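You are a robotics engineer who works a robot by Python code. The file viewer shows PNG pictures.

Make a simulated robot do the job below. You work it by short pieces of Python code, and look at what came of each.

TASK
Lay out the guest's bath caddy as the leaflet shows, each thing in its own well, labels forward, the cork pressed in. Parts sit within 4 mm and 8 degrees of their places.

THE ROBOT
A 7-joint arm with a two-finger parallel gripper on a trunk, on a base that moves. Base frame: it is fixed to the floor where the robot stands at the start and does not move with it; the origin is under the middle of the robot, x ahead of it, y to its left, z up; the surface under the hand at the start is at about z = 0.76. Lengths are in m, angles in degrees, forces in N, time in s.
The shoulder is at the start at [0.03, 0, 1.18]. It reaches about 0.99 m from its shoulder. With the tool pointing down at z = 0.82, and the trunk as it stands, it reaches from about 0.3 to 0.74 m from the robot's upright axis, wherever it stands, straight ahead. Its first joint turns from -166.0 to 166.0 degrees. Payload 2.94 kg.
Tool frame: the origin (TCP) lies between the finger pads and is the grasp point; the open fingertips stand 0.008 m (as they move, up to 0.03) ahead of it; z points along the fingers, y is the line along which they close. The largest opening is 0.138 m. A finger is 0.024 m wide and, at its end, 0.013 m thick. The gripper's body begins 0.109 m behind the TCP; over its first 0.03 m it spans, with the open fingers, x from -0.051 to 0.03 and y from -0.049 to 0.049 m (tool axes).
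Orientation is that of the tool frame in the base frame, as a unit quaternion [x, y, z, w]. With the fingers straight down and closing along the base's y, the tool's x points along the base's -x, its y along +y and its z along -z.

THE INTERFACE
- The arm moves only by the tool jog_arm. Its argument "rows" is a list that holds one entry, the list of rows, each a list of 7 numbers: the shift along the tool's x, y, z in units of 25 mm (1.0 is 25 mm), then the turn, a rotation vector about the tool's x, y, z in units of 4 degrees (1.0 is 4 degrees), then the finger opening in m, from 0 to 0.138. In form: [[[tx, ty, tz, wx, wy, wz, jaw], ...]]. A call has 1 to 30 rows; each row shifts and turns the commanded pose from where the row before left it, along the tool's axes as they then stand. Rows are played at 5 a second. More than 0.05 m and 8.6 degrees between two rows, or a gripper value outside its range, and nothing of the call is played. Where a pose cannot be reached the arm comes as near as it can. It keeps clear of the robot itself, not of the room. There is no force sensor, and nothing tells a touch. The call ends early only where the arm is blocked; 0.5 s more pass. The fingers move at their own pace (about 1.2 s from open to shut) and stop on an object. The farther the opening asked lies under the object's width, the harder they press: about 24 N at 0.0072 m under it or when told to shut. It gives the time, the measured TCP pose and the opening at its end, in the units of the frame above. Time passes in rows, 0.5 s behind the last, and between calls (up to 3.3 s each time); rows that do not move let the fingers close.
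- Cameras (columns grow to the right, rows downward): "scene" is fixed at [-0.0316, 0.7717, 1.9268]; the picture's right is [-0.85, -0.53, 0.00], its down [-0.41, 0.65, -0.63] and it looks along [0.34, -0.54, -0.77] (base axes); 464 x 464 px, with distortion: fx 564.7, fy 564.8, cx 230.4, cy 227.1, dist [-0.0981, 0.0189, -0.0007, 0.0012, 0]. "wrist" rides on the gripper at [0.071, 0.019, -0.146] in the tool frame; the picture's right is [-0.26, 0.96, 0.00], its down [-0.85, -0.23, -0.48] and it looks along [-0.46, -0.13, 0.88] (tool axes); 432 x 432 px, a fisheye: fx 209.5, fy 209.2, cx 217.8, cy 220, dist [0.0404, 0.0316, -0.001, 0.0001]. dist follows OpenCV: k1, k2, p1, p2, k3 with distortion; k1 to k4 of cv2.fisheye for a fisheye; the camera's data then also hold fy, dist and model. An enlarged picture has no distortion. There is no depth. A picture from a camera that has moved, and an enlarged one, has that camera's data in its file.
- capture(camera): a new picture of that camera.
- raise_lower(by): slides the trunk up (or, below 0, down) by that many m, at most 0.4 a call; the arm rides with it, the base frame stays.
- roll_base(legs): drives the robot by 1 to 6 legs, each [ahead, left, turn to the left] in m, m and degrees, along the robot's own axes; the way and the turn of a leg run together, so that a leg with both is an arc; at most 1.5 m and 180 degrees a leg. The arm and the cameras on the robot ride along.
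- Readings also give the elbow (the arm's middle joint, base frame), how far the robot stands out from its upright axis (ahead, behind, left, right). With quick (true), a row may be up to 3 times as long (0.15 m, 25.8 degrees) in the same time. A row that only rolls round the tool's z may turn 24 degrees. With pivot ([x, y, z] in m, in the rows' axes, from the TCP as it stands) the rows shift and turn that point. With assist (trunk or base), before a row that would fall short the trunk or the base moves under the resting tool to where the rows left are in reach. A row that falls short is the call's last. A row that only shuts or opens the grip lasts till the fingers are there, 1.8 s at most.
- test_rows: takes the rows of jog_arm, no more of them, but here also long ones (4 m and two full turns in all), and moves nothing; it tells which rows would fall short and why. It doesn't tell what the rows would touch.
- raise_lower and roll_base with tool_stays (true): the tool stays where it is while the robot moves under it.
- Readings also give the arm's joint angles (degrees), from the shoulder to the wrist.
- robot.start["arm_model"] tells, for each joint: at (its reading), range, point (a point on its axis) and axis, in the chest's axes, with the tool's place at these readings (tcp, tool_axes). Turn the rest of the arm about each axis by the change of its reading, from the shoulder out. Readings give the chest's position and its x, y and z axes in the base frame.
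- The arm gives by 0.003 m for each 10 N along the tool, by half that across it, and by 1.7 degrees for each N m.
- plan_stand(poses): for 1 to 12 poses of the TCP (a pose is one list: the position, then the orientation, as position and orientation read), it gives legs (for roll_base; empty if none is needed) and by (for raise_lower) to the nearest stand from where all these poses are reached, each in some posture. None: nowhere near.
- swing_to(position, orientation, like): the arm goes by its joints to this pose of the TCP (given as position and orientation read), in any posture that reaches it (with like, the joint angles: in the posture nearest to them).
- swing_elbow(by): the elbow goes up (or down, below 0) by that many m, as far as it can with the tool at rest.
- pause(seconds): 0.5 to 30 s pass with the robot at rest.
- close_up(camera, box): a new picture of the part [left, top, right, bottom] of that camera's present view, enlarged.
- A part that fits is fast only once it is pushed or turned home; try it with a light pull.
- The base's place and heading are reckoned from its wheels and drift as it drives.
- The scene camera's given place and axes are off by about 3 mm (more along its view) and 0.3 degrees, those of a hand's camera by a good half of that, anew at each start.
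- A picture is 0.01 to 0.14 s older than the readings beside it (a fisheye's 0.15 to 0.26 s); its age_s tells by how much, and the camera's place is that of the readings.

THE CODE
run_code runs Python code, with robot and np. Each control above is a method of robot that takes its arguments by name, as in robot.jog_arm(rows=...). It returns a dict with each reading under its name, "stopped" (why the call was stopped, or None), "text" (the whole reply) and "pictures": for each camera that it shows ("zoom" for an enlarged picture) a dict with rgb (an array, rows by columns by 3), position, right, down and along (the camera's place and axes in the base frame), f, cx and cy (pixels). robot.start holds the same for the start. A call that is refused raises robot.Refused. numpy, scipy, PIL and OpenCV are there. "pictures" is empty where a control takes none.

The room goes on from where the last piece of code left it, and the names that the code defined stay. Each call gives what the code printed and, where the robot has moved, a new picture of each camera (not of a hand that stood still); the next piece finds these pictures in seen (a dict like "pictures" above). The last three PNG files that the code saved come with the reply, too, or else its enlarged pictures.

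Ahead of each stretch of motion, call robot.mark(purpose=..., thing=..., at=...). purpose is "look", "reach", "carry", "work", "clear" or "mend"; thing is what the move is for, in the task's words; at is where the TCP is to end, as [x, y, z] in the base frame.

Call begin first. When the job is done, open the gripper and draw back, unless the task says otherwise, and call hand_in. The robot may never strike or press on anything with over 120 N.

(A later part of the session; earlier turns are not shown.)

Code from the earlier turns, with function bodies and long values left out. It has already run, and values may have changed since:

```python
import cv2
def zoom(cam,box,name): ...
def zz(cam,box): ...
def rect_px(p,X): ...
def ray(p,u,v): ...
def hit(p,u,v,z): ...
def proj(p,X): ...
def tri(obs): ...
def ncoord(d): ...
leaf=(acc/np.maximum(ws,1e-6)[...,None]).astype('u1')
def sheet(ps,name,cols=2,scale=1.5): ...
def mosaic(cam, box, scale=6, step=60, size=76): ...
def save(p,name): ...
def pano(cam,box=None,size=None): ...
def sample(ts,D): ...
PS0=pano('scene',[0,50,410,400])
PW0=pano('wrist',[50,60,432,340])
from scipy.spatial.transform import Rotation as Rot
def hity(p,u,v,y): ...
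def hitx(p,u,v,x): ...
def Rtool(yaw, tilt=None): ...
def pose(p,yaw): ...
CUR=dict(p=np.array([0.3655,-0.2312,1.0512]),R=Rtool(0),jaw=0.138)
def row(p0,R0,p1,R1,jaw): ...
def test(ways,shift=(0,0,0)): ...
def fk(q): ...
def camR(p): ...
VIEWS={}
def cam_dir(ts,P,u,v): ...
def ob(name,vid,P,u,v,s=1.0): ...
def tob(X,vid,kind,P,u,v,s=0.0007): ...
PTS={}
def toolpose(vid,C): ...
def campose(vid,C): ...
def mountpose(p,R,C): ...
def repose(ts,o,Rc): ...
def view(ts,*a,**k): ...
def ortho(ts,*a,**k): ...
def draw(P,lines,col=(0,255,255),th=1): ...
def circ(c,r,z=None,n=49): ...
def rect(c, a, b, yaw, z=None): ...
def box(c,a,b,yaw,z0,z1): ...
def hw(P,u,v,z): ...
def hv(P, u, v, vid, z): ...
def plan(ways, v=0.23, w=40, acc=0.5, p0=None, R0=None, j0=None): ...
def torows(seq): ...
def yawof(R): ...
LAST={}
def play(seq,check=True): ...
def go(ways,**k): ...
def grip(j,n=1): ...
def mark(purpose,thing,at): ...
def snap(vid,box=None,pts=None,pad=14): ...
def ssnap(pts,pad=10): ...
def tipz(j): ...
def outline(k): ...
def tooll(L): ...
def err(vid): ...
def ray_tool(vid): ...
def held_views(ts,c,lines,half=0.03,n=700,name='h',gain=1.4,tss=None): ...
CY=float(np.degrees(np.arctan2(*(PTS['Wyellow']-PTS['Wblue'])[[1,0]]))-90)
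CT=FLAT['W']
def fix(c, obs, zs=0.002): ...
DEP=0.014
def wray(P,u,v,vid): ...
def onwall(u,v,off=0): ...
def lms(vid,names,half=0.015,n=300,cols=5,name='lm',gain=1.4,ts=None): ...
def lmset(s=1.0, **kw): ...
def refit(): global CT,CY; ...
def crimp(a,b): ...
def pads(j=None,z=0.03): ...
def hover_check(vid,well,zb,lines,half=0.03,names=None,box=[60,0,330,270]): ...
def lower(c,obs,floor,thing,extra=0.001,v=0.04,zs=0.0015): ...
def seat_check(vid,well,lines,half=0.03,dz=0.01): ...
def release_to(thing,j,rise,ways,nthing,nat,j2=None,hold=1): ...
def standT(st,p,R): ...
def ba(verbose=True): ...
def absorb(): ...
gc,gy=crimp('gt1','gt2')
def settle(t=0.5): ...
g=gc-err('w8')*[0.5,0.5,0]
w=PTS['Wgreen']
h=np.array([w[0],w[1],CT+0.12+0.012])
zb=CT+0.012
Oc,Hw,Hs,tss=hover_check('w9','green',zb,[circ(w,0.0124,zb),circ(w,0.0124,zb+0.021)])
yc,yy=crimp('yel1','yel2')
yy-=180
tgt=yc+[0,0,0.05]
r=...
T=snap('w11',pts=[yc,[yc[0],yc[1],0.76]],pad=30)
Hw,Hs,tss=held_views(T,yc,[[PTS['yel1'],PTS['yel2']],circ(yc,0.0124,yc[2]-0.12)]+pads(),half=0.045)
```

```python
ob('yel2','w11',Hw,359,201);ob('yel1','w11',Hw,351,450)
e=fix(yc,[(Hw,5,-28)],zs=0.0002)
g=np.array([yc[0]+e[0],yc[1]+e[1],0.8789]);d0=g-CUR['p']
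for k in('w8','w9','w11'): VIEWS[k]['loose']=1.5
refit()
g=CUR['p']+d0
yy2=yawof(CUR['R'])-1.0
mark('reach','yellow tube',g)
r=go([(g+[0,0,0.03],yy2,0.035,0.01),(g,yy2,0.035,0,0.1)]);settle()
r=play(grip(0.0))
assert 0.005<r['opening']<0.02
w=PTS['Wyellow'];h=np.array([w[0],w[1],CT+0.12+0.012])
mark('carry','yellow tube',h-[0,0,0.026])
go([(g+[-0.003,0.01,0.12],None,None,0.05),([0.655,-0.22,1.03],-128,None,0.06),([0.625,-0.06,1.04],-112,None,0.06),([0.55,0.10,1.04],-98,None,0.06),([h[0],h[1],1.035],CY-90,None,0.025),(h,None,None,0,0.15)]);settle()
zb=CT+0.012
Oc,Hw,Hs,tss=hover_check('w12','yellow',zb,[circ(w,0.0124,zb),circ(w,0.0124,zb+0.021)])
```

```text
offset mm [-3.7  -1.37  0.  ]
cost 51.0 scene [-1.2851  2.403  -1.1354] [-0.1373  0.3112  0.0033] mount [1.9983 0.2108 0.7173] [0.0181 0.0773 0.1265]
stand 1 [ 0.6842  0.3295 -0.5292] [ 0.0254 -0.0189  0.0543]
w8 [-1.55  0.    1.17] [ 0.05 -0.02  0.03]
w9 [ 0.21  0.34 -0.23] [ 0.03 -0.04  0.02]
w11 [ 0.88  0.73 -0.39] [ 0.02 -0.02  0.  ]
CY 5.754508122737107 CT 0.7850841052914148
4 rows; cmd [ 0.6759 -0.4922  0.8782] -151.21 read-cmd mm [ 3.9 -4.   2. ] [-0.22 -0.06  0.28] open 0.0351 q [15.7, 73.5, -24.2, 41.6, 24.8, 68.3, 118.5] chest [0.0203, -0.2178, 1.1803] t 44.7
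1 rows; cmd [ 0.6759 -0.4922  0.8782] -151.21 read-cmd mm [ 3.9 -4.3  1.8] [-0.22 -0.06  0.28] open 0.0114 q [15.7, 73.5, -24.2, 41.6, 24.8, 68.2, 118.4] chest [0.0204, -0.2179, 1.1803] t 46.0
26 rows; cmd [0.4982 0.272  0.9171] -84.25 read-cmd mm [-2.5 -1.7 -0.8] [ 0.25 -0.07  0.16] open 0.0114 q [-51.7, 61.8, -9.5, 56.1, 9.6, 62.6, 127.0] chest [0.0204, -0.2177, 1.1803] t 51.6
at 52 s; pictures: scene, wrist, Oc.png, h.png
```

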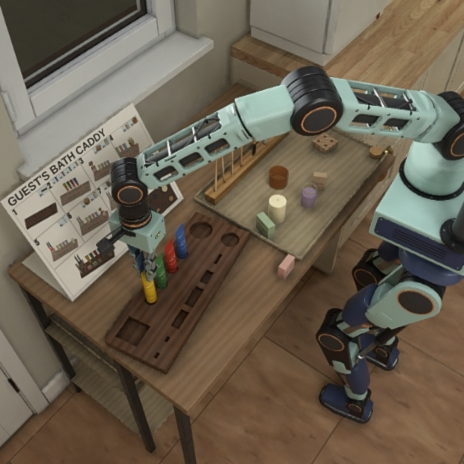

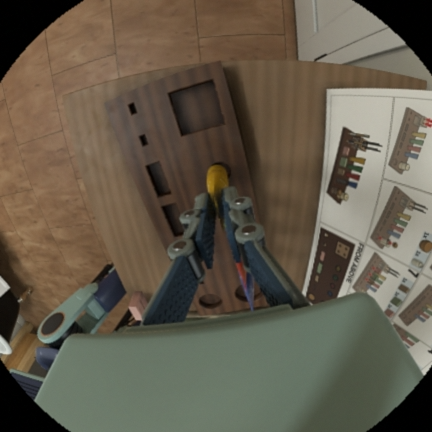

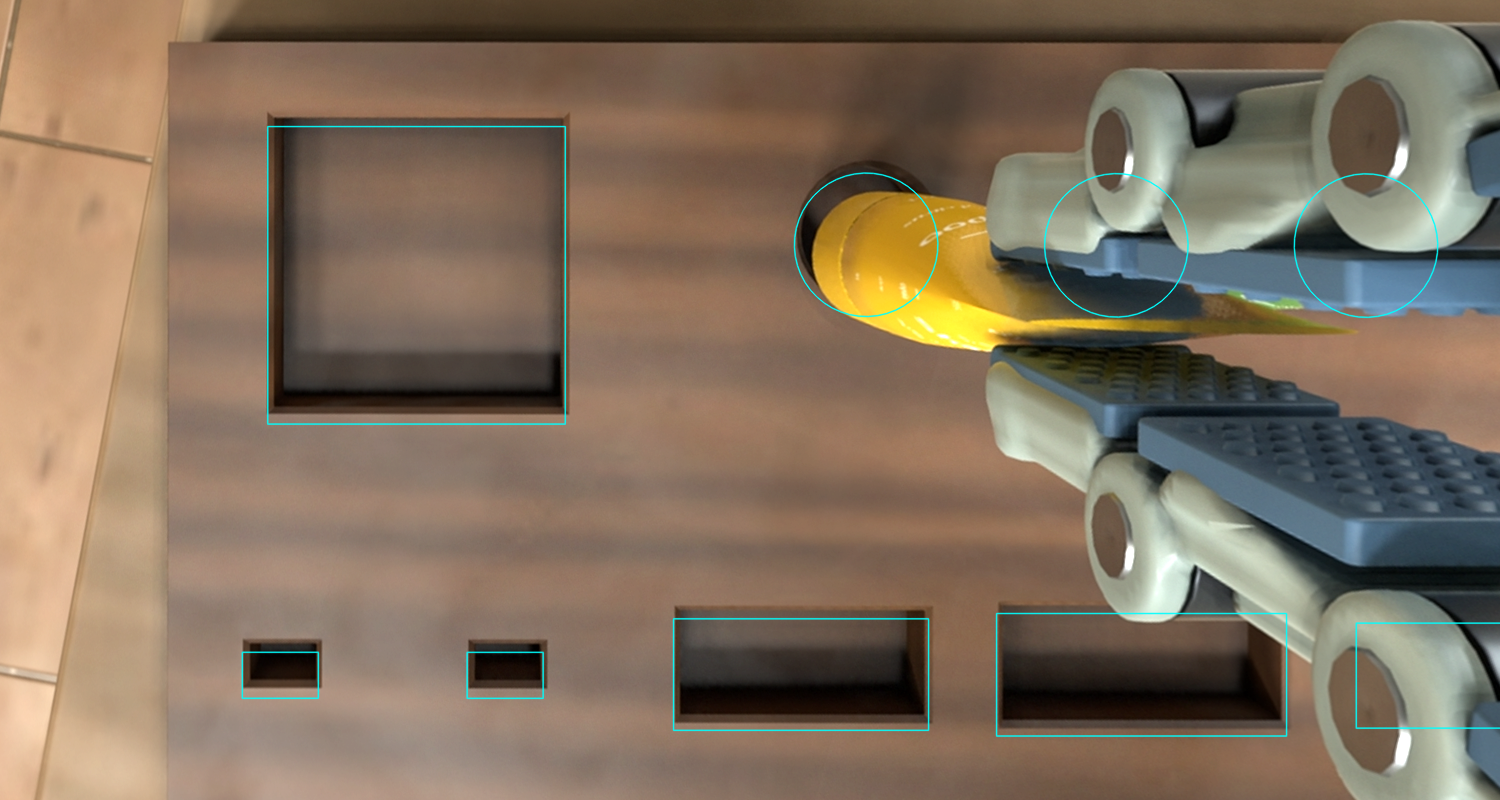

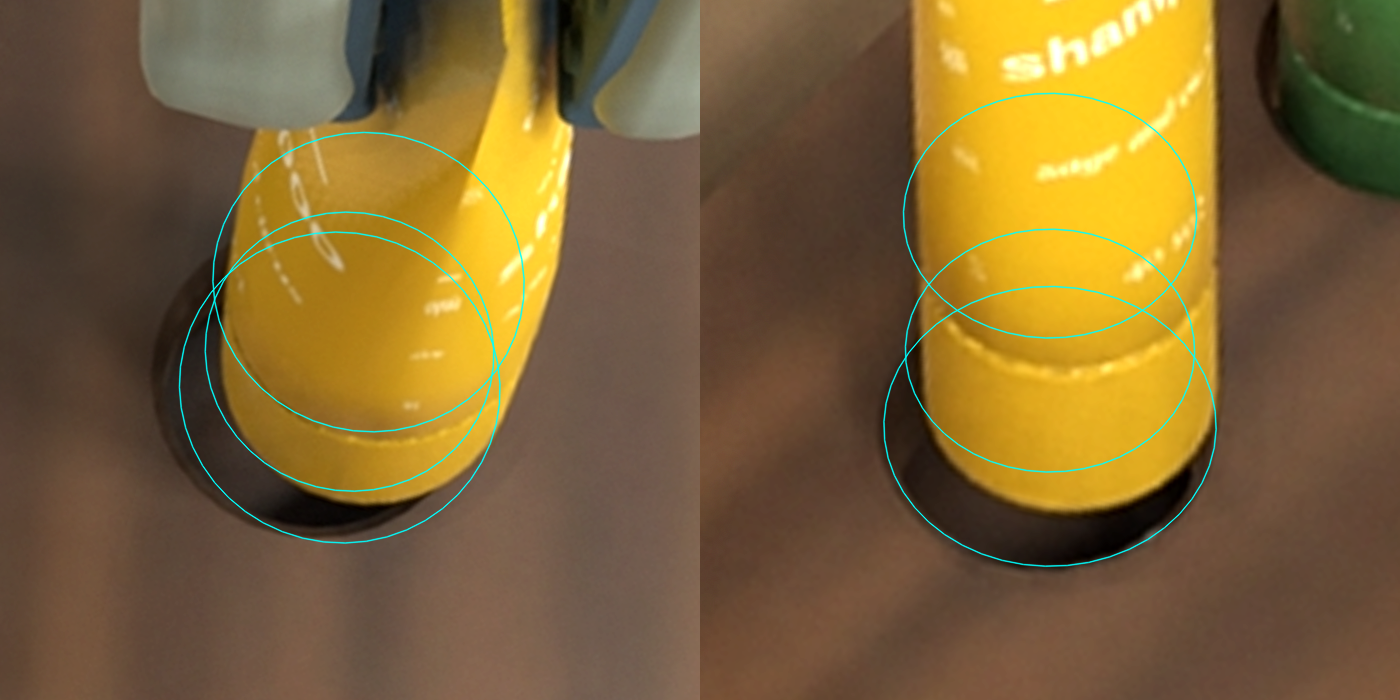

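```python
for k,v in dict(diff=(419,264),pink=(804,664),black=(508,663),white=(283,663),cBL=(168,42)).items(): ob('W'+k,'w12',Oc,*v,s=0.8)
VIEWS['w12']['loose']=1.5
def nudge(c,obs,dz,thing,zs=0.0015,k=1.0):
    e=fix(c,obs,zs);p=CUR['p']-[k*e[0],k*e[1],dz];mark('carry',thing,p)
    go([(p,None,None,0,0.03)]);settle();return c[2]+e[2]-dz
zb=nudge(np.array([w[0],w[1],zb]),[(Hw,44,20),(Hs,22,40)],0.007,'yellow tube');print(zb-CT)
Oc,Hw,Hs,tss=hover_check('w13','yellow',zb,[circ(w,0.0124,zb),circ(w,0.0124,zb+0.022)],box=[90,30,280,240])
```

```text
offset mm [-3.99  1.2  -0.48]
2 rows; cmd [0.5022 0.2708 0.9101] -84.25 read-cmd mm [-1.9 -4.3 -0.9] [ 0.08 -0.08  0.16] open 0.0114 q [-51.1, 62.8, -9.5, 55.4, 9.6, 62.4, 126.5] chest [0.0203, -0.2179, 1.1803] t 52.9
0.004519680506470225
at 53 s; pictures: scene, wrist, Oc.png, h.png
```

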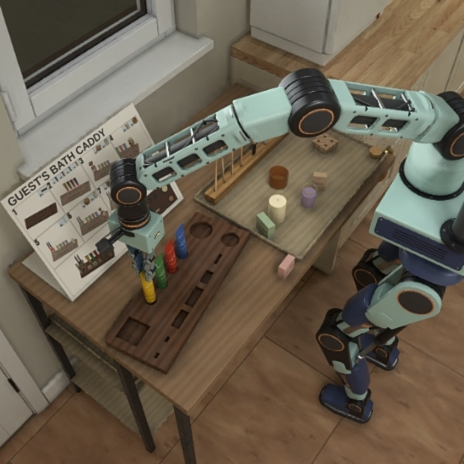

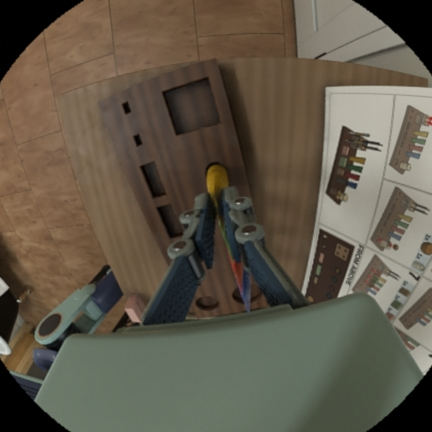

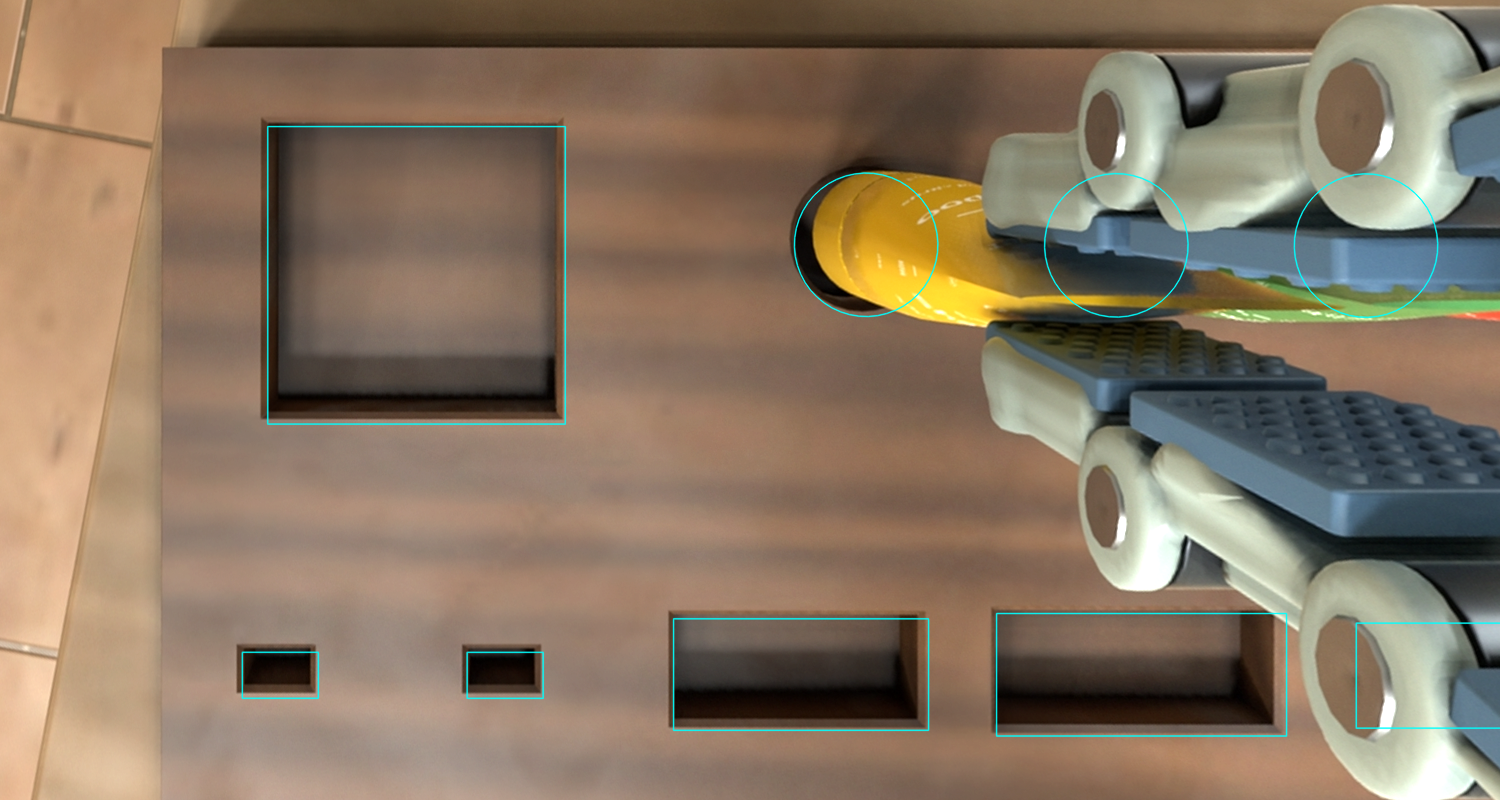

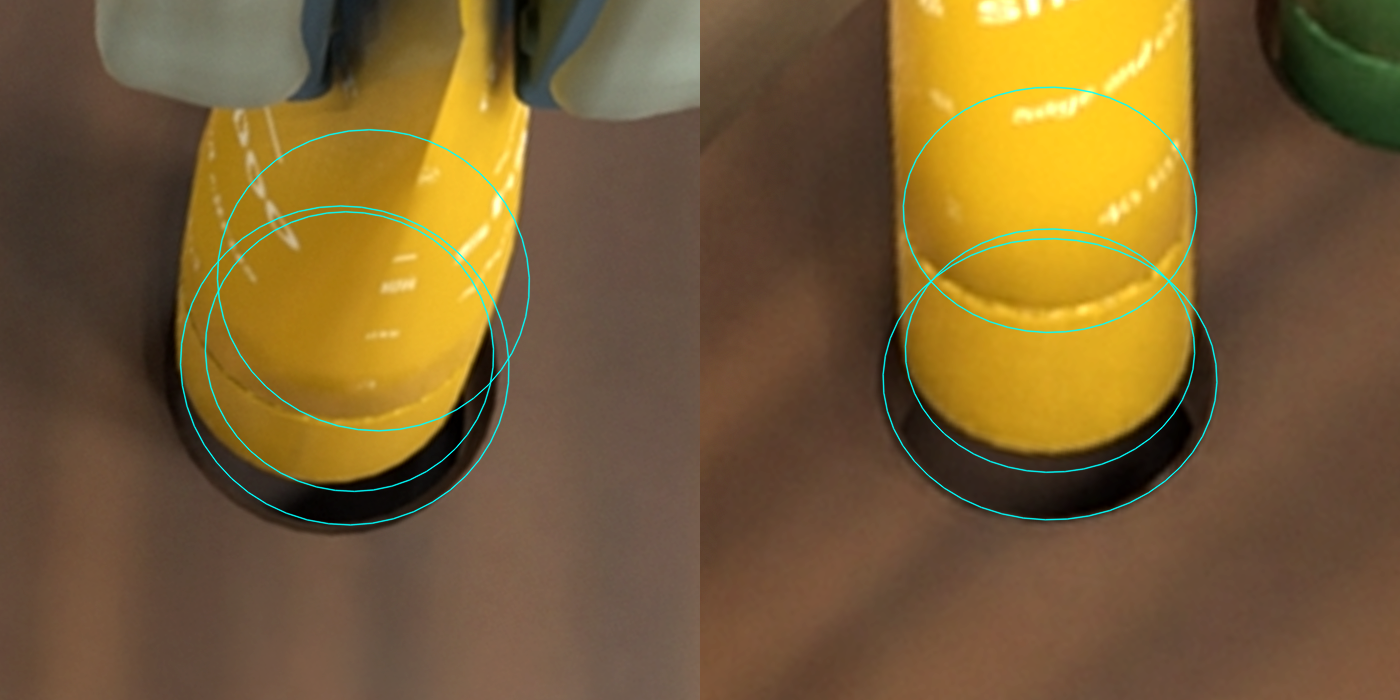

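```python
for k,v in dict(diff=(412,269),pink=(797,669),black=(502,669),white=(276,669),cBL=(162,47),gsoap=(1137,669)).items(): ob('W'+k,'w13',Oc,*v,s=0.8)
VIEWS['w13']['loose']=1.5
def lower(c,obs,floor,thing,extra=0.001,v=0.04,zs=0.0015,k=1.0,first=0.003):
    e=fix(c,obs,zs);drop=c[2]+e[2]-floor+extra
    p1=CUR['p']-[k*e[0],k*e[1],first];p2=CUR['p']-[k*e[0],k*e[1],drop]
    mark('carry',thing,p2)
    r=go([(p1,None,None,0.002,0.02),(p2,None,None,0,v)]);settle();return r
r=lower(np.array([w[0],w[1],zb]),[(Hw,-16,-19),(Hs,-3,-18)],CT-DEP,'yellow tube',k=0.5,extra=0.0005,first=0.002)
_=seat_check('w14','yellow',[circ(w,0.0124,CT-DEP+0.022)])
refit()
# the bottle, from the pictures taken so far
bo=np.array([0.6885,-0.213,0.83])
ims=[view(ts,[0.6885,-0.213,0.8],0.06,600) for ts in (PS0,PW0)]+[view(VIEWS['w4']['ts'],[0.6885,-0.213,0.8],0.06,600,up=(1,0,0))]
for P in ims: P['rgb']=np.clip(P['rgb']*1.5,0,255).astype('u1');draw(P,box(bo,0.055,0.055,26,0.759,0.829))
sheet(ims,'bo',3,1)
```

```text
offset mm [ 1.57 -1.36 -0.17]
4 rows; cmd [0.5014 0.2715 0.8912] -84.25 read-cmd mm [ 0.8 -5.4  1.7] [0.15 0.33 0.08] open 0.0114 q [-50.9, 64.7, -9.3, 54.5, 9.9, 61.6, 126.4] chest [0.0202, -0.218, 1.1804] t 54.5
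cost 53.9 scene [-0.9516  2.2921 -0.9026] [-0.121  0.309 -0.02 ] mount [1.9661 0.2681 0.7634] [0.0172 0.0724 0.1592]
stand 1 [-0.5221 -0.1503 -0.1284] [-0.0121  0.0156  0.0488]
w11 [ 0.85  0.65 -0.37] [ 0.02 -0.02  0.  ]
w12 [-1.09  0.43 -0.06] [0.03 0.08 0.01]
w13 [-0.09 -0.56 -0.  ] [-0.05  0.01  0.02]
CY 5.743804338161212 CT 0.7850616699717414
at 55 s; pictures: scene, wrist, h.png, bo.png
```

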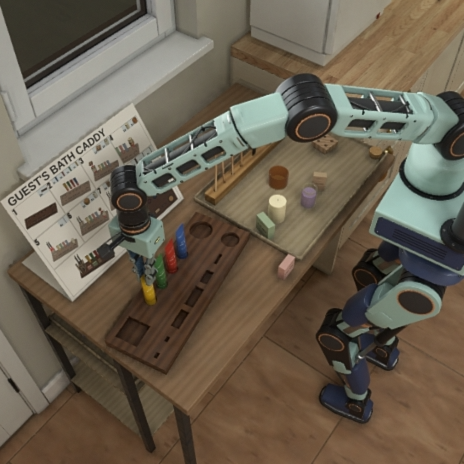

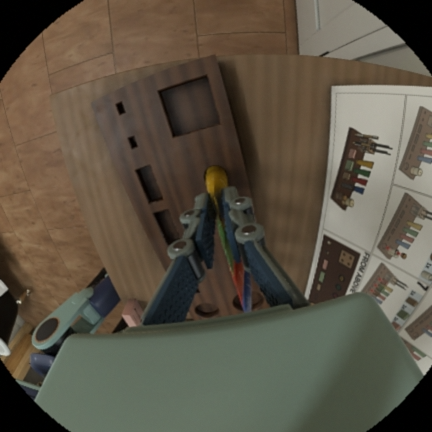

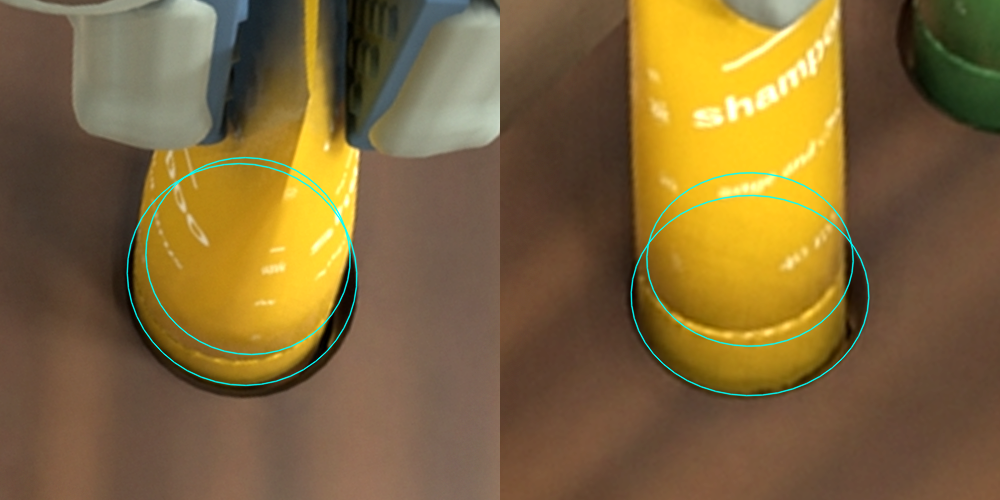

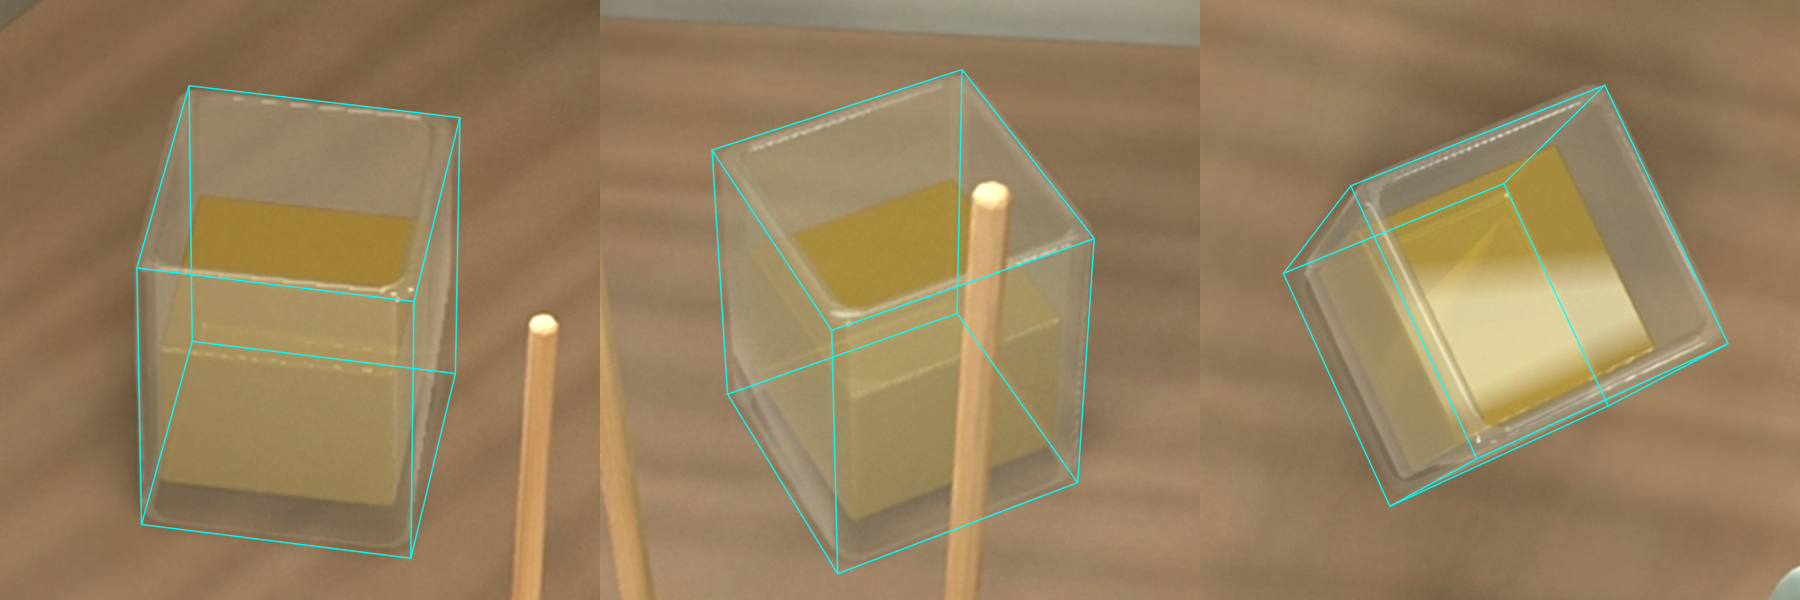

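```python
bo=np.array([0.689,-0.2128,0.829]);by=27.3
tgt=bo+[0,0,0.05]
r=release_to('yellow tube',0.035,0.11,[([0.6,-0.03,1.02],-72,0.085,0.05),([bo[0]-0.003,bo[1]+0.01,0.99],by-90,0.085,0.05),(tgt,by-90,0.085)],'diffuser bottle',bo-[0,0,0.005]);settle()
T=snap('w15',pts=[bo,[bo[0],bo[1],0.76]],pad=55)
Hw,Hs,tss=held_views(T,bo-[0,0,0.02],box(bo,0.055,0.055,by,0.759,0.829)+pads(z=0.027),half=0.06,n=800)
```

```text
1 rows; cmd [0.5007 0.2714 0.891 ] -84.2 read-cmd mm [ 2.4 -4.4  2.3] [-0.07  0.06  0.11] open 0.0354 q [-51.0, 64.8, -9.4, 54.5, 9.7, 61.5, 126.5] chest [0.0204, -0.218, 1.1803] t 55.5
18 rows; cmd [ 0.689  -0.2128  0.879 ] -62.7 read-cmd mm [ 3.  -4.5  4.1] [-0.2   0.12  0.18] open 0.0853 q [-3.4, 61.6, -6.9, 63.0, 7.2, 55.9, 58.8] chest [0.0208, -0.2175, 1.1816] t 59.6
at 60 s; pictures: scene, wrist, h.png
```

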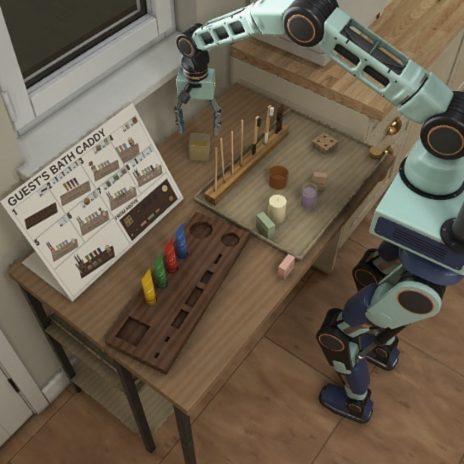

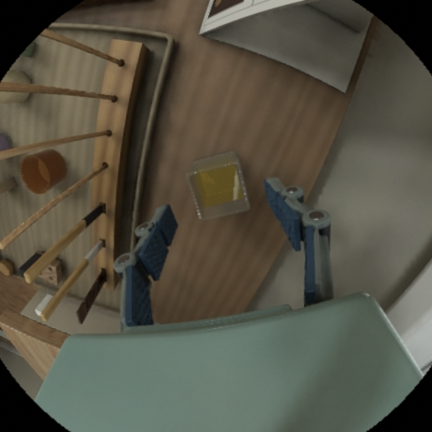

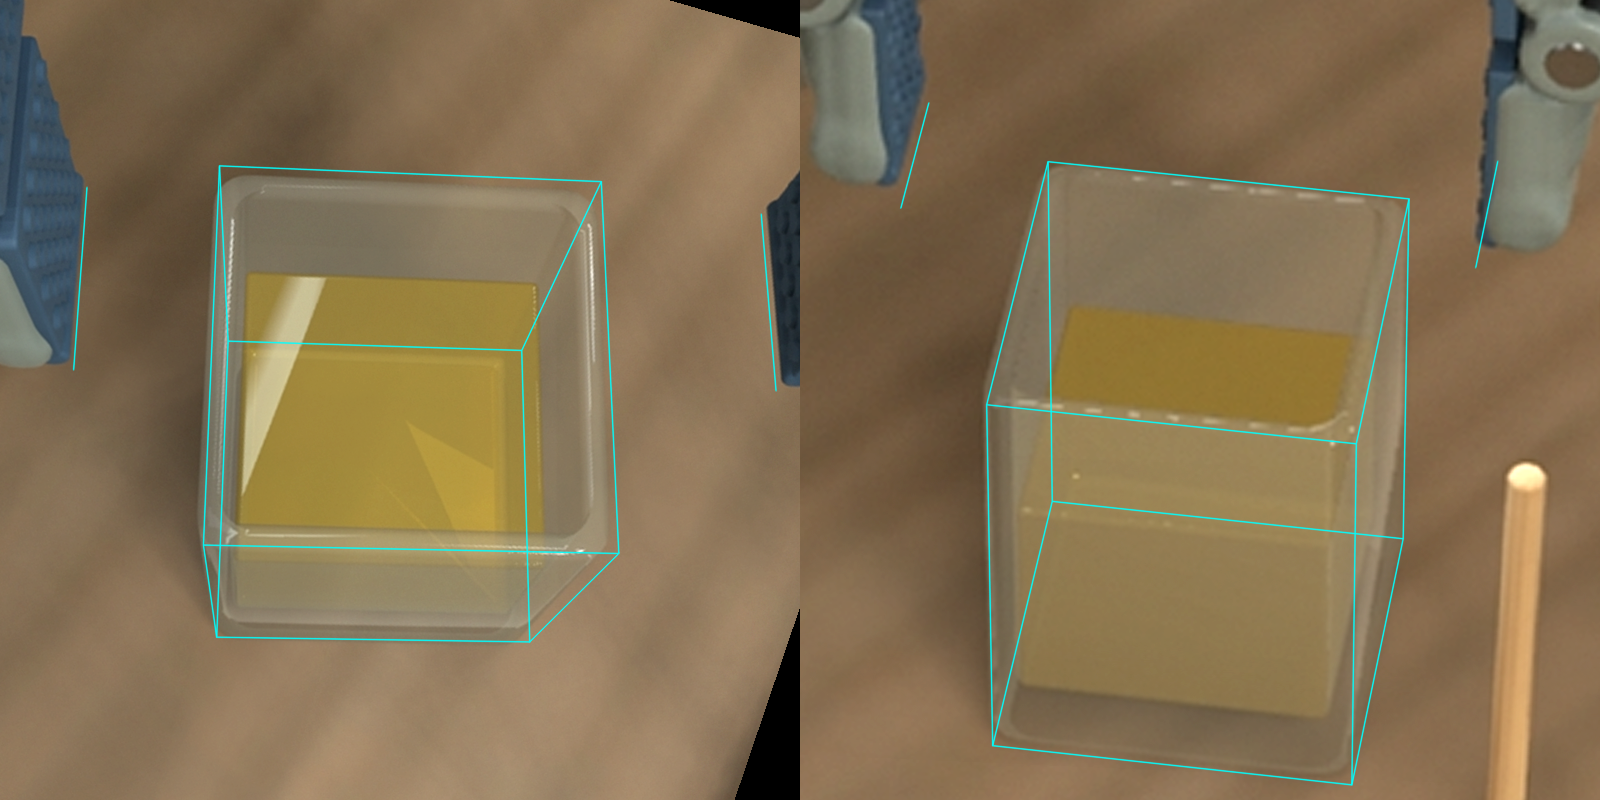

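```python
g=np.array([bo[0]+0.0003,bo[1]+0.0003,0.823])
mark('reach','diffuser bottle',g)
r=go([(g,None,0.075,0,0.1)]);settle()
r=play(grip(0.045))
assert 0.05<r['opening']<0.06
T=snap('w16',pts=[bo,[bo[0],bo[1],0.76]],pad=65)
Hw,Hs,tss=held_views(T,bo-[0,0,0.03],box(bo,0.056,0.056,by,0.759,0.829)+pads(),half=0.06,n=600)
w=PTS['Wdiff']
mark('carry','diffuser bottle',[w[0],w[1],0.835])
go([(g+[-0.004,0,0.12],None,None,0.05),([0.635,-0.15,1.035],-72,None)],acc=0.35,v=0.2)
r=robot.roll_base(legs=[[-0.05,0.21,0]]);print(r['text'])
```

```text
4 rows; cmd [ 0.6893 -0.2125  0.823 ] -62.7 read-cmd mm [ 0.7 -4.7  1.7] [-0.04  0.16  0.18] open 0.0754 q [-3.2, 67.3, -6.6, 61.5, 7.7, 51.6, 58.6] chest [0.0209, -0.2175, 1.1816] t 61.3
1 rows; cmd [ 0.6893 -0.2125  0.823 ] -62.7 read-cmd mm [ 0.8 -4.5  2.2] [-0.1   0.06  0.18] open 0.0561 q [-3.2, 67.2, -6.6, 61.6, 7.7, 51.5, 58.5] chest [0.0208, -0.2175, 1.1816] t 62.6
9 rows; cmd [ 0.635 -0.15   1.035] -72.0 read-cmd mm [ 2.4 -1.7  0.9] [-0.25  0.04  0.23] open 0.0561 q [-12.7, 40.9, -10.6, 75.7, 7.4, 64.1, 73.4] chest [0.0212, -0.2174, 1.1816] t 64.9
clock: 67.4
position: [0.5857, 0.0545, 1.0352]
orientation: [0.588, 0.809, -0.001, 0.001]
opening: 0.0561
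joint angles: [-12.7, 40.9, -10.6, 75.7, 7.4, 64.0, 73.3]
elbow: [0.2579, 0.0445, 1.4299]
trunk travel left (down, up): [-0.401, 0.052]
robot x, y, heading: [-0.0267, -0.005, -0.2]
stands out: [0.67, 0.283, 0.283, 0.283]
chest position: [-0.0293, -0.0059, 1.1801]
chest axes: [[1.0, -0.0003, -0.0002], [0.0003, 1.0, 0.0002], [0.0002, -0.0002, 1.0]]
at 67 s; pictures: scene, wrist, h.png
```

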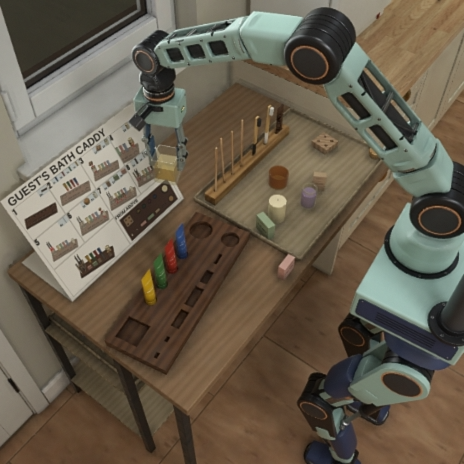

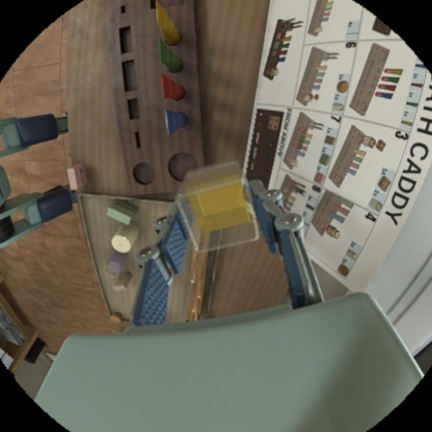

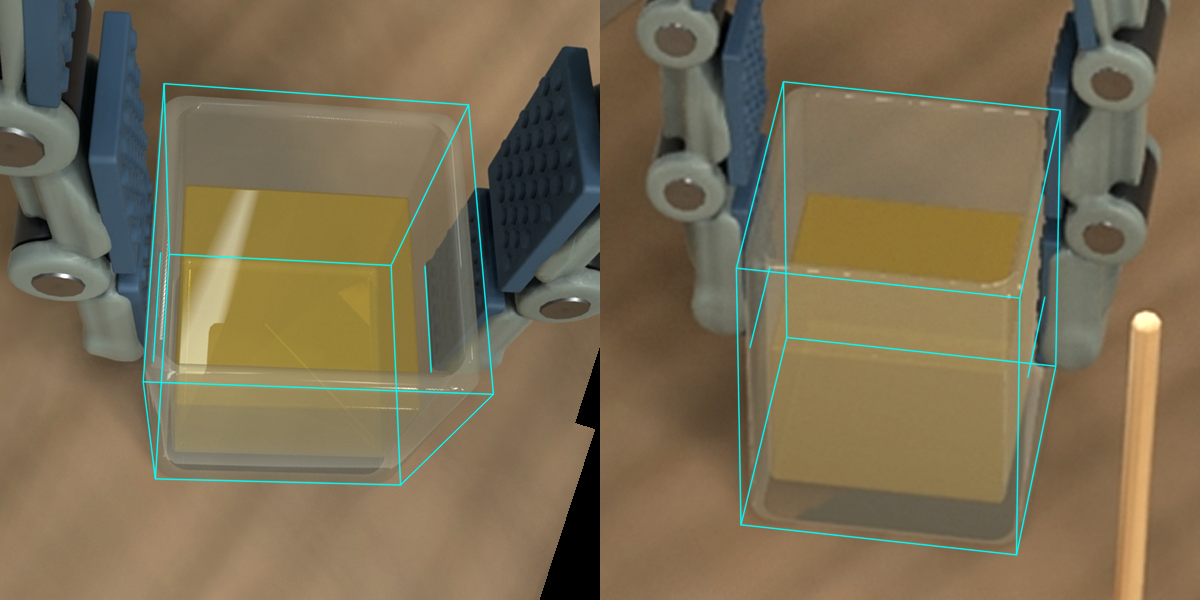

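```python
LAST.clear();LAST.update(r)
CUR.update(p=np.array([r['position'][0]-0.001,r['position'][1]+0.003,1.035]),R=Rtool(yawof(Rot.from_quat(r['orientation']))));STAND=2
settle()
T=snap('w17',[50,0,240,310]);VIEWS['w17']['loose']=1.5
lms('w17',['wick','gs1','gs2','gs3','gs4','cb1','cb2','pink1','pink2','WcFR','Wjar','Wcomb','Wcotton','Wgsoap','Wpink'],gain=1.2)
```

```text
at 68 s; pictures: scene, wrist, lm.png
```

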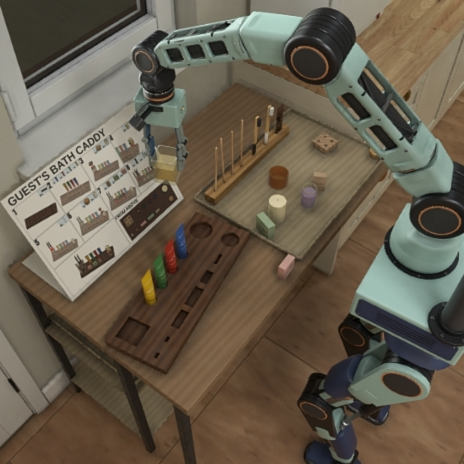

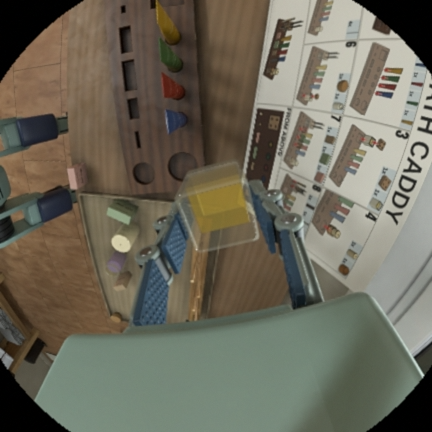

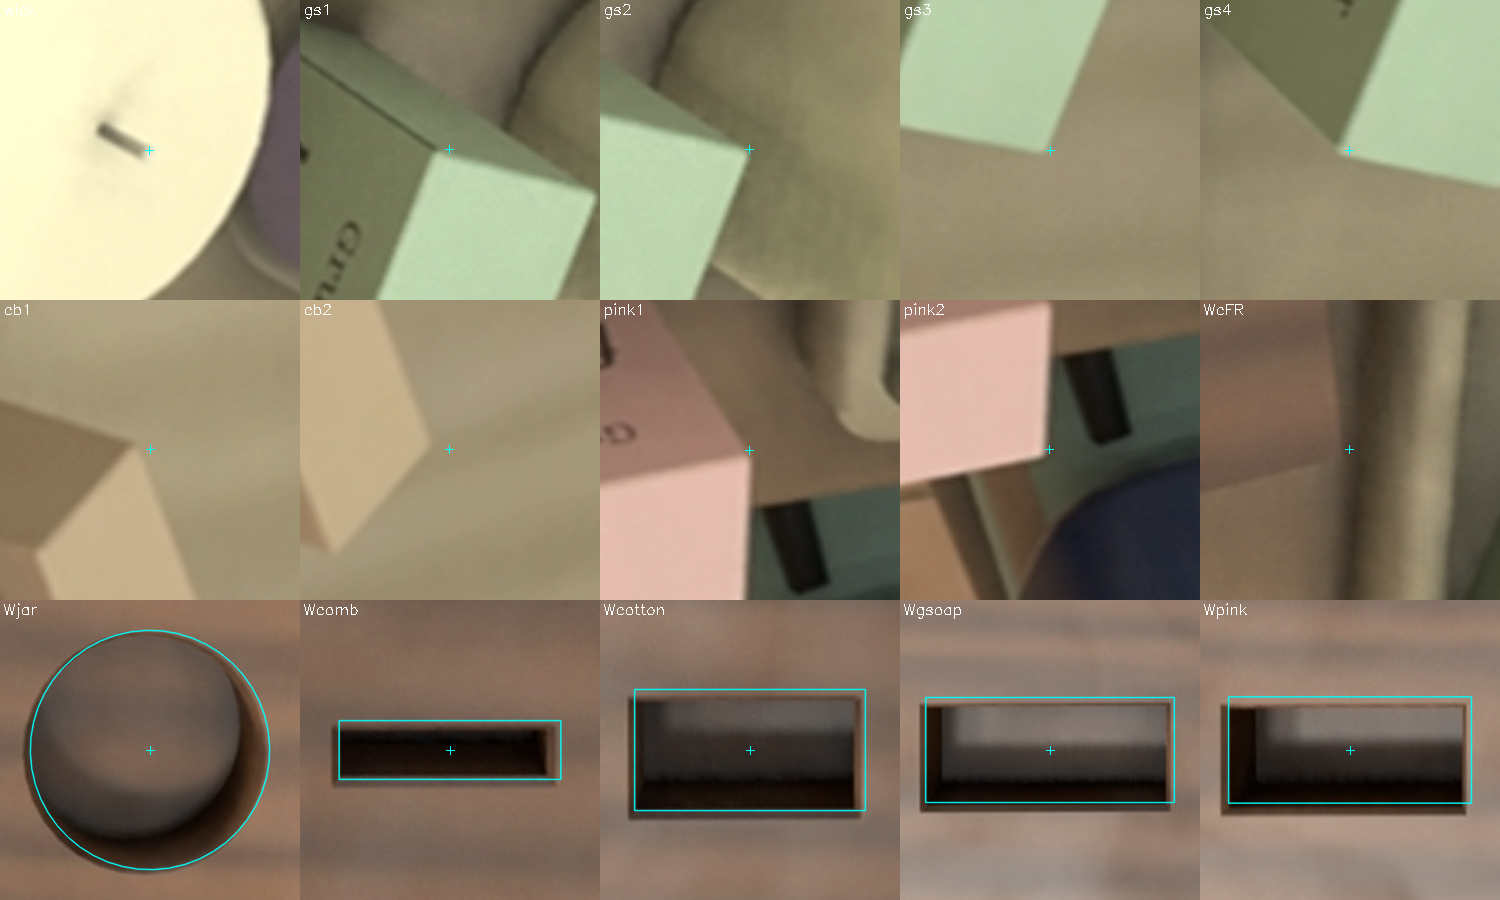

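```python
lmset(wick=(144,153),gs1=(437,153),gs2=(750,153),gs3=(1047,154),gs4=(1336,153),cb1=(134,445),cb2=(430,443),pink1=(751,455),pink2=(1046,456),Wjar=(145,754),Wcomb=(444,756),Wcotton=(744,757),Wgsoap=(1045,757),Wpink=(1343,759))
refit()
w=PTS['Wdiff'];HB=0.0655;h=np.array([w[0],w[1],CT+HB+0.012])
mark('carry','diffuser bottle',h-[0,0,0.026])
go([([h[0],h[1],0.99],CY-90,None,0.045),(h,None,None,0,0.12)],acc=0.35,v=0.2);settle(1.0)
zb=CT+0.012
Oc,Hw,Hs,tss=hover_check('w18','diff',zb,box(w,0.056,0.056,CY,zb,zb+0.07),half=0.05,box=[60,30,300,300])
```

```text
cost 58.5 scene [-1.1034  1.9968 -0.8104] [-0.1075  0.3006 -0.0183] mount [2.0117 0.2725 0.7883] [0.0172 0.0558 0.16  ]
stand 1 [ 0.009  -0.0045 -0.0183] [ 0.0111 -0.0002  0.    ]
stand 2 [ 0.7908 -0.0517  0.089 ] [-0.2244  0.0039 -0.1695]
w12 [-1.08  0.42 -0.07] [0.03 0.07 0.01]
w13 [-0.08 -0.57 -0.01] [-0.05  0.01  0.02]
w17 [ 0.   -0.    0.02] [-0.06  0.   -0.  ]
CY 5.742740949849406 CT 0.7851032768838493
16 rows; cmd [0.4833 0.3608 0.8626] -84.26 read-cmd mm [-0.4 -0.6  1.7] [ 0.41 -0.06  0.26] open 0.0561 q [-42.7, 57.9, -9.6, 74.7, 11.3, 48.0, 114.0] chest [-0.03, -0.0051, 1.1807] t 71.5
at 73 s; pictures: scene, wrist, Oc.png, h.png
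```

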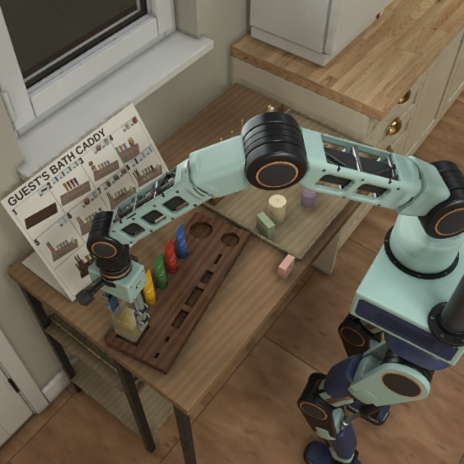

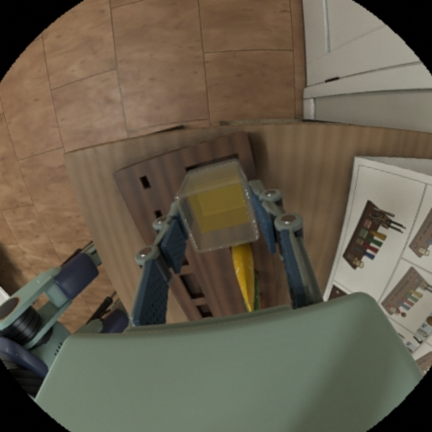

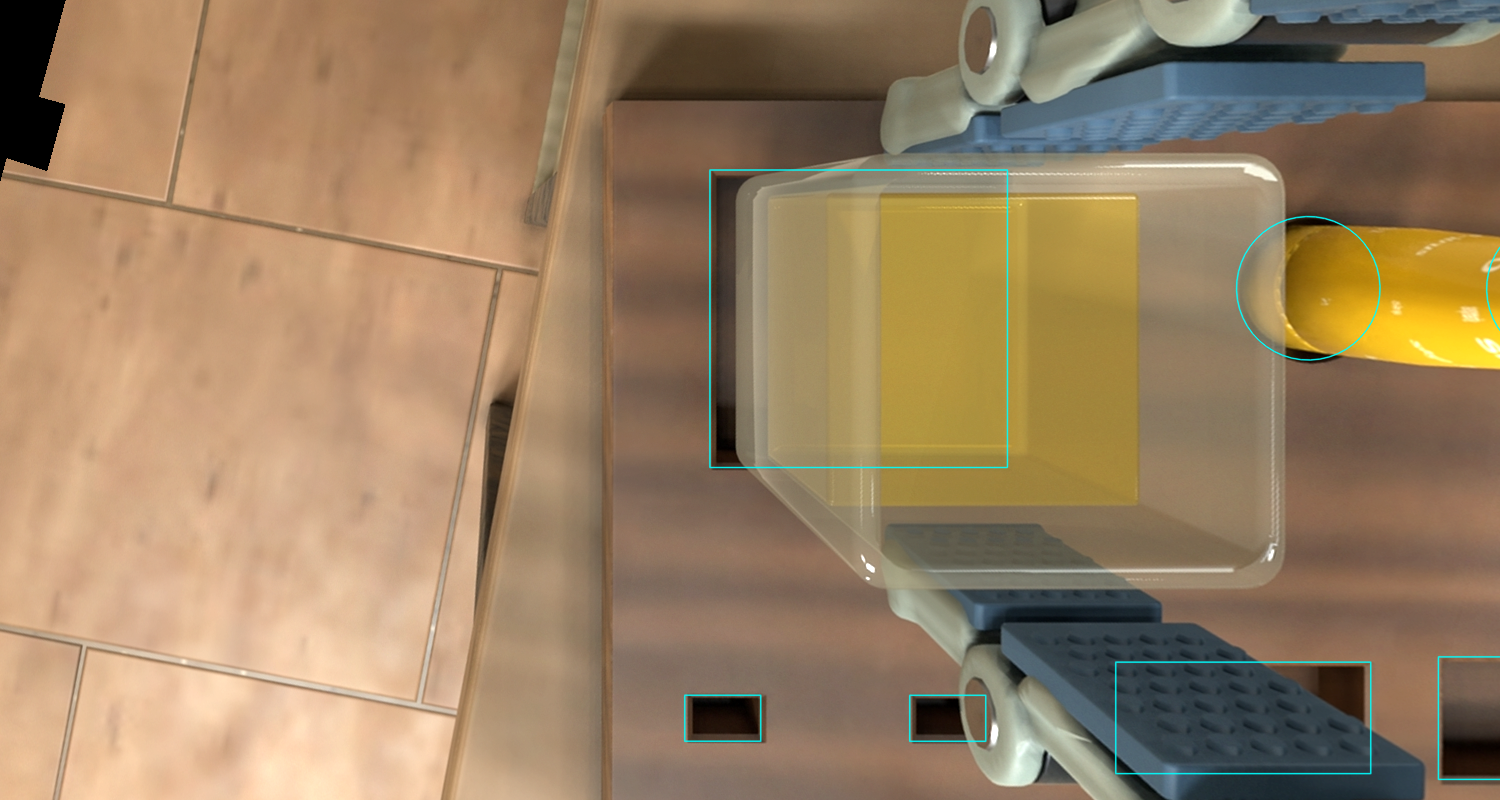

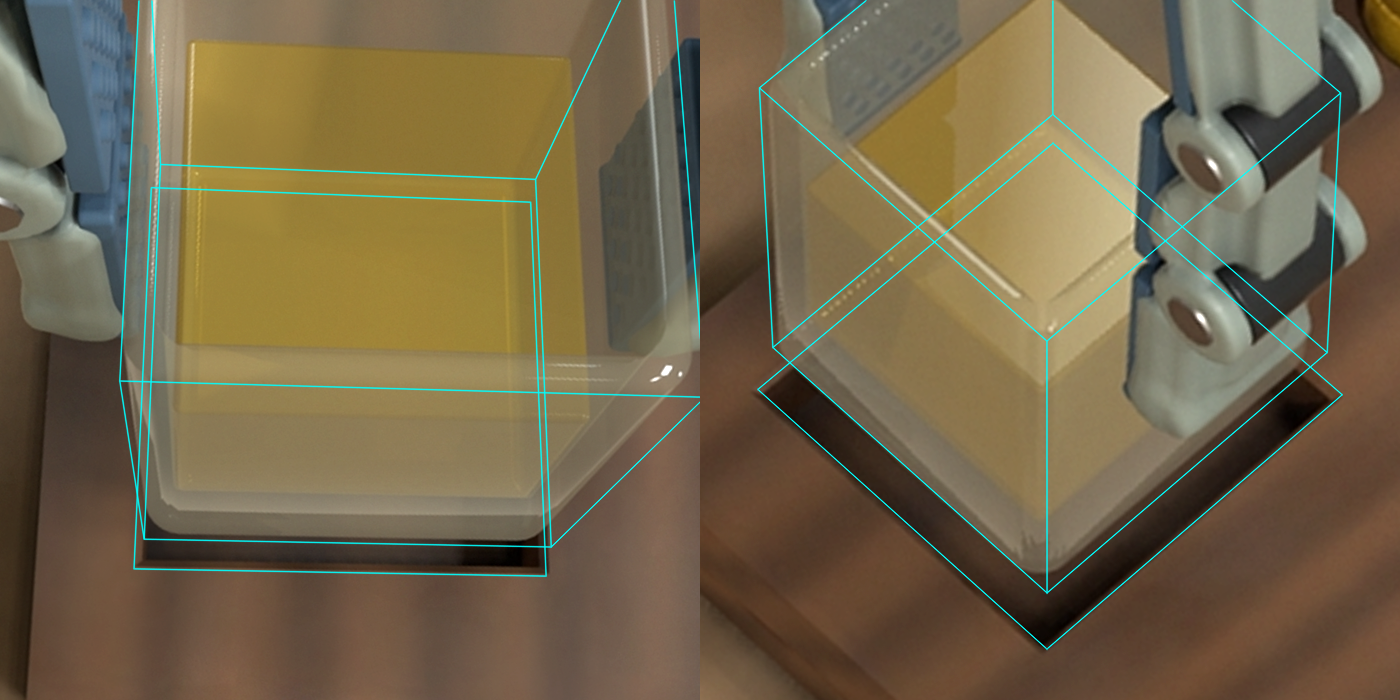

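```python
for k,v in dict(white=(726,720),cBL=(612,99)).items(): ob('W'+k,'w18',Oc,*v,s=0.8)
VIEWS['w18']['loose']=1.5
r=lower(np.array([w[0],w[1],zb]),[(Hw,0,-4),(Hs,0,-6)],CT-DEP,'diffuser bottle',k=0.7,extra=0.0)
_=seat_check('w19','diff',box(w,0.056,0.056,CY,CT-DEP,CT-DEP+0.07),half=0.06,dz=0.02)
# the cap on the tray
cc=np.mean([PTS['cap%d'%i] for i in(1,2,3,4)],0);cyaw=float(np.degrees(np.arctan2(*((PTS['cap1']-PTS['cap2'])+(PTS['cap3']-PTS['cap4']))[[1,0]])));print(cc,cyaw,[np.linalg.norm(PTS['cap%d'%a]-PTS['cap%d'%b]) for a,b in((1,2),(3,4),(1,3),(2,4))])
ims=[view(ts,cc-[0,0,0.01],0.05,600) for ts in (PS0,VIEWS['w8']['ts'])]+[view(VIEWS['w1']['ts'],cc-[0,0,0.01],0.05,600)]
for P in ims: P['rgb']=np.clip(P['rgb']*1.3,0,255).astype('u1');draw(P,box(cc,0.056,0.056,cyaw,cc[2]-0.016,cc[2]))
sheet(ims,'bo',3,1)
save(cv2.resize(leaf[105:440,735:1100],None,fx=2.5,fy=2.5,interpolation=cv2.INTER_CUBIC),'l3')
```

```text
offset mm [ 0.2  -0.23  1.04]
5 rows; cmd [0.4832 0.361  0.8356] -84.26 read-cmd mm [ 0.2 -2.8  3.1] [0.08 0.08 0.17] open 0.0561 q [-42.7, 60.8, -9.5, 73.7, 11.6, 46.4, 114.0] chest [-0.0305, -0.0054, 1.1808] t 74.0
[ 0.3948 -0.445   0.7908] -13.916449750558952 [np.float64(0.028096691288973345), np.float64(0.028064341925794236), np.float64(0.027635446330855226), np.float64(0.027521720957479793)]
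at 74 s; pictures: scene, wrist, h.png, bo.png, l3.png
```

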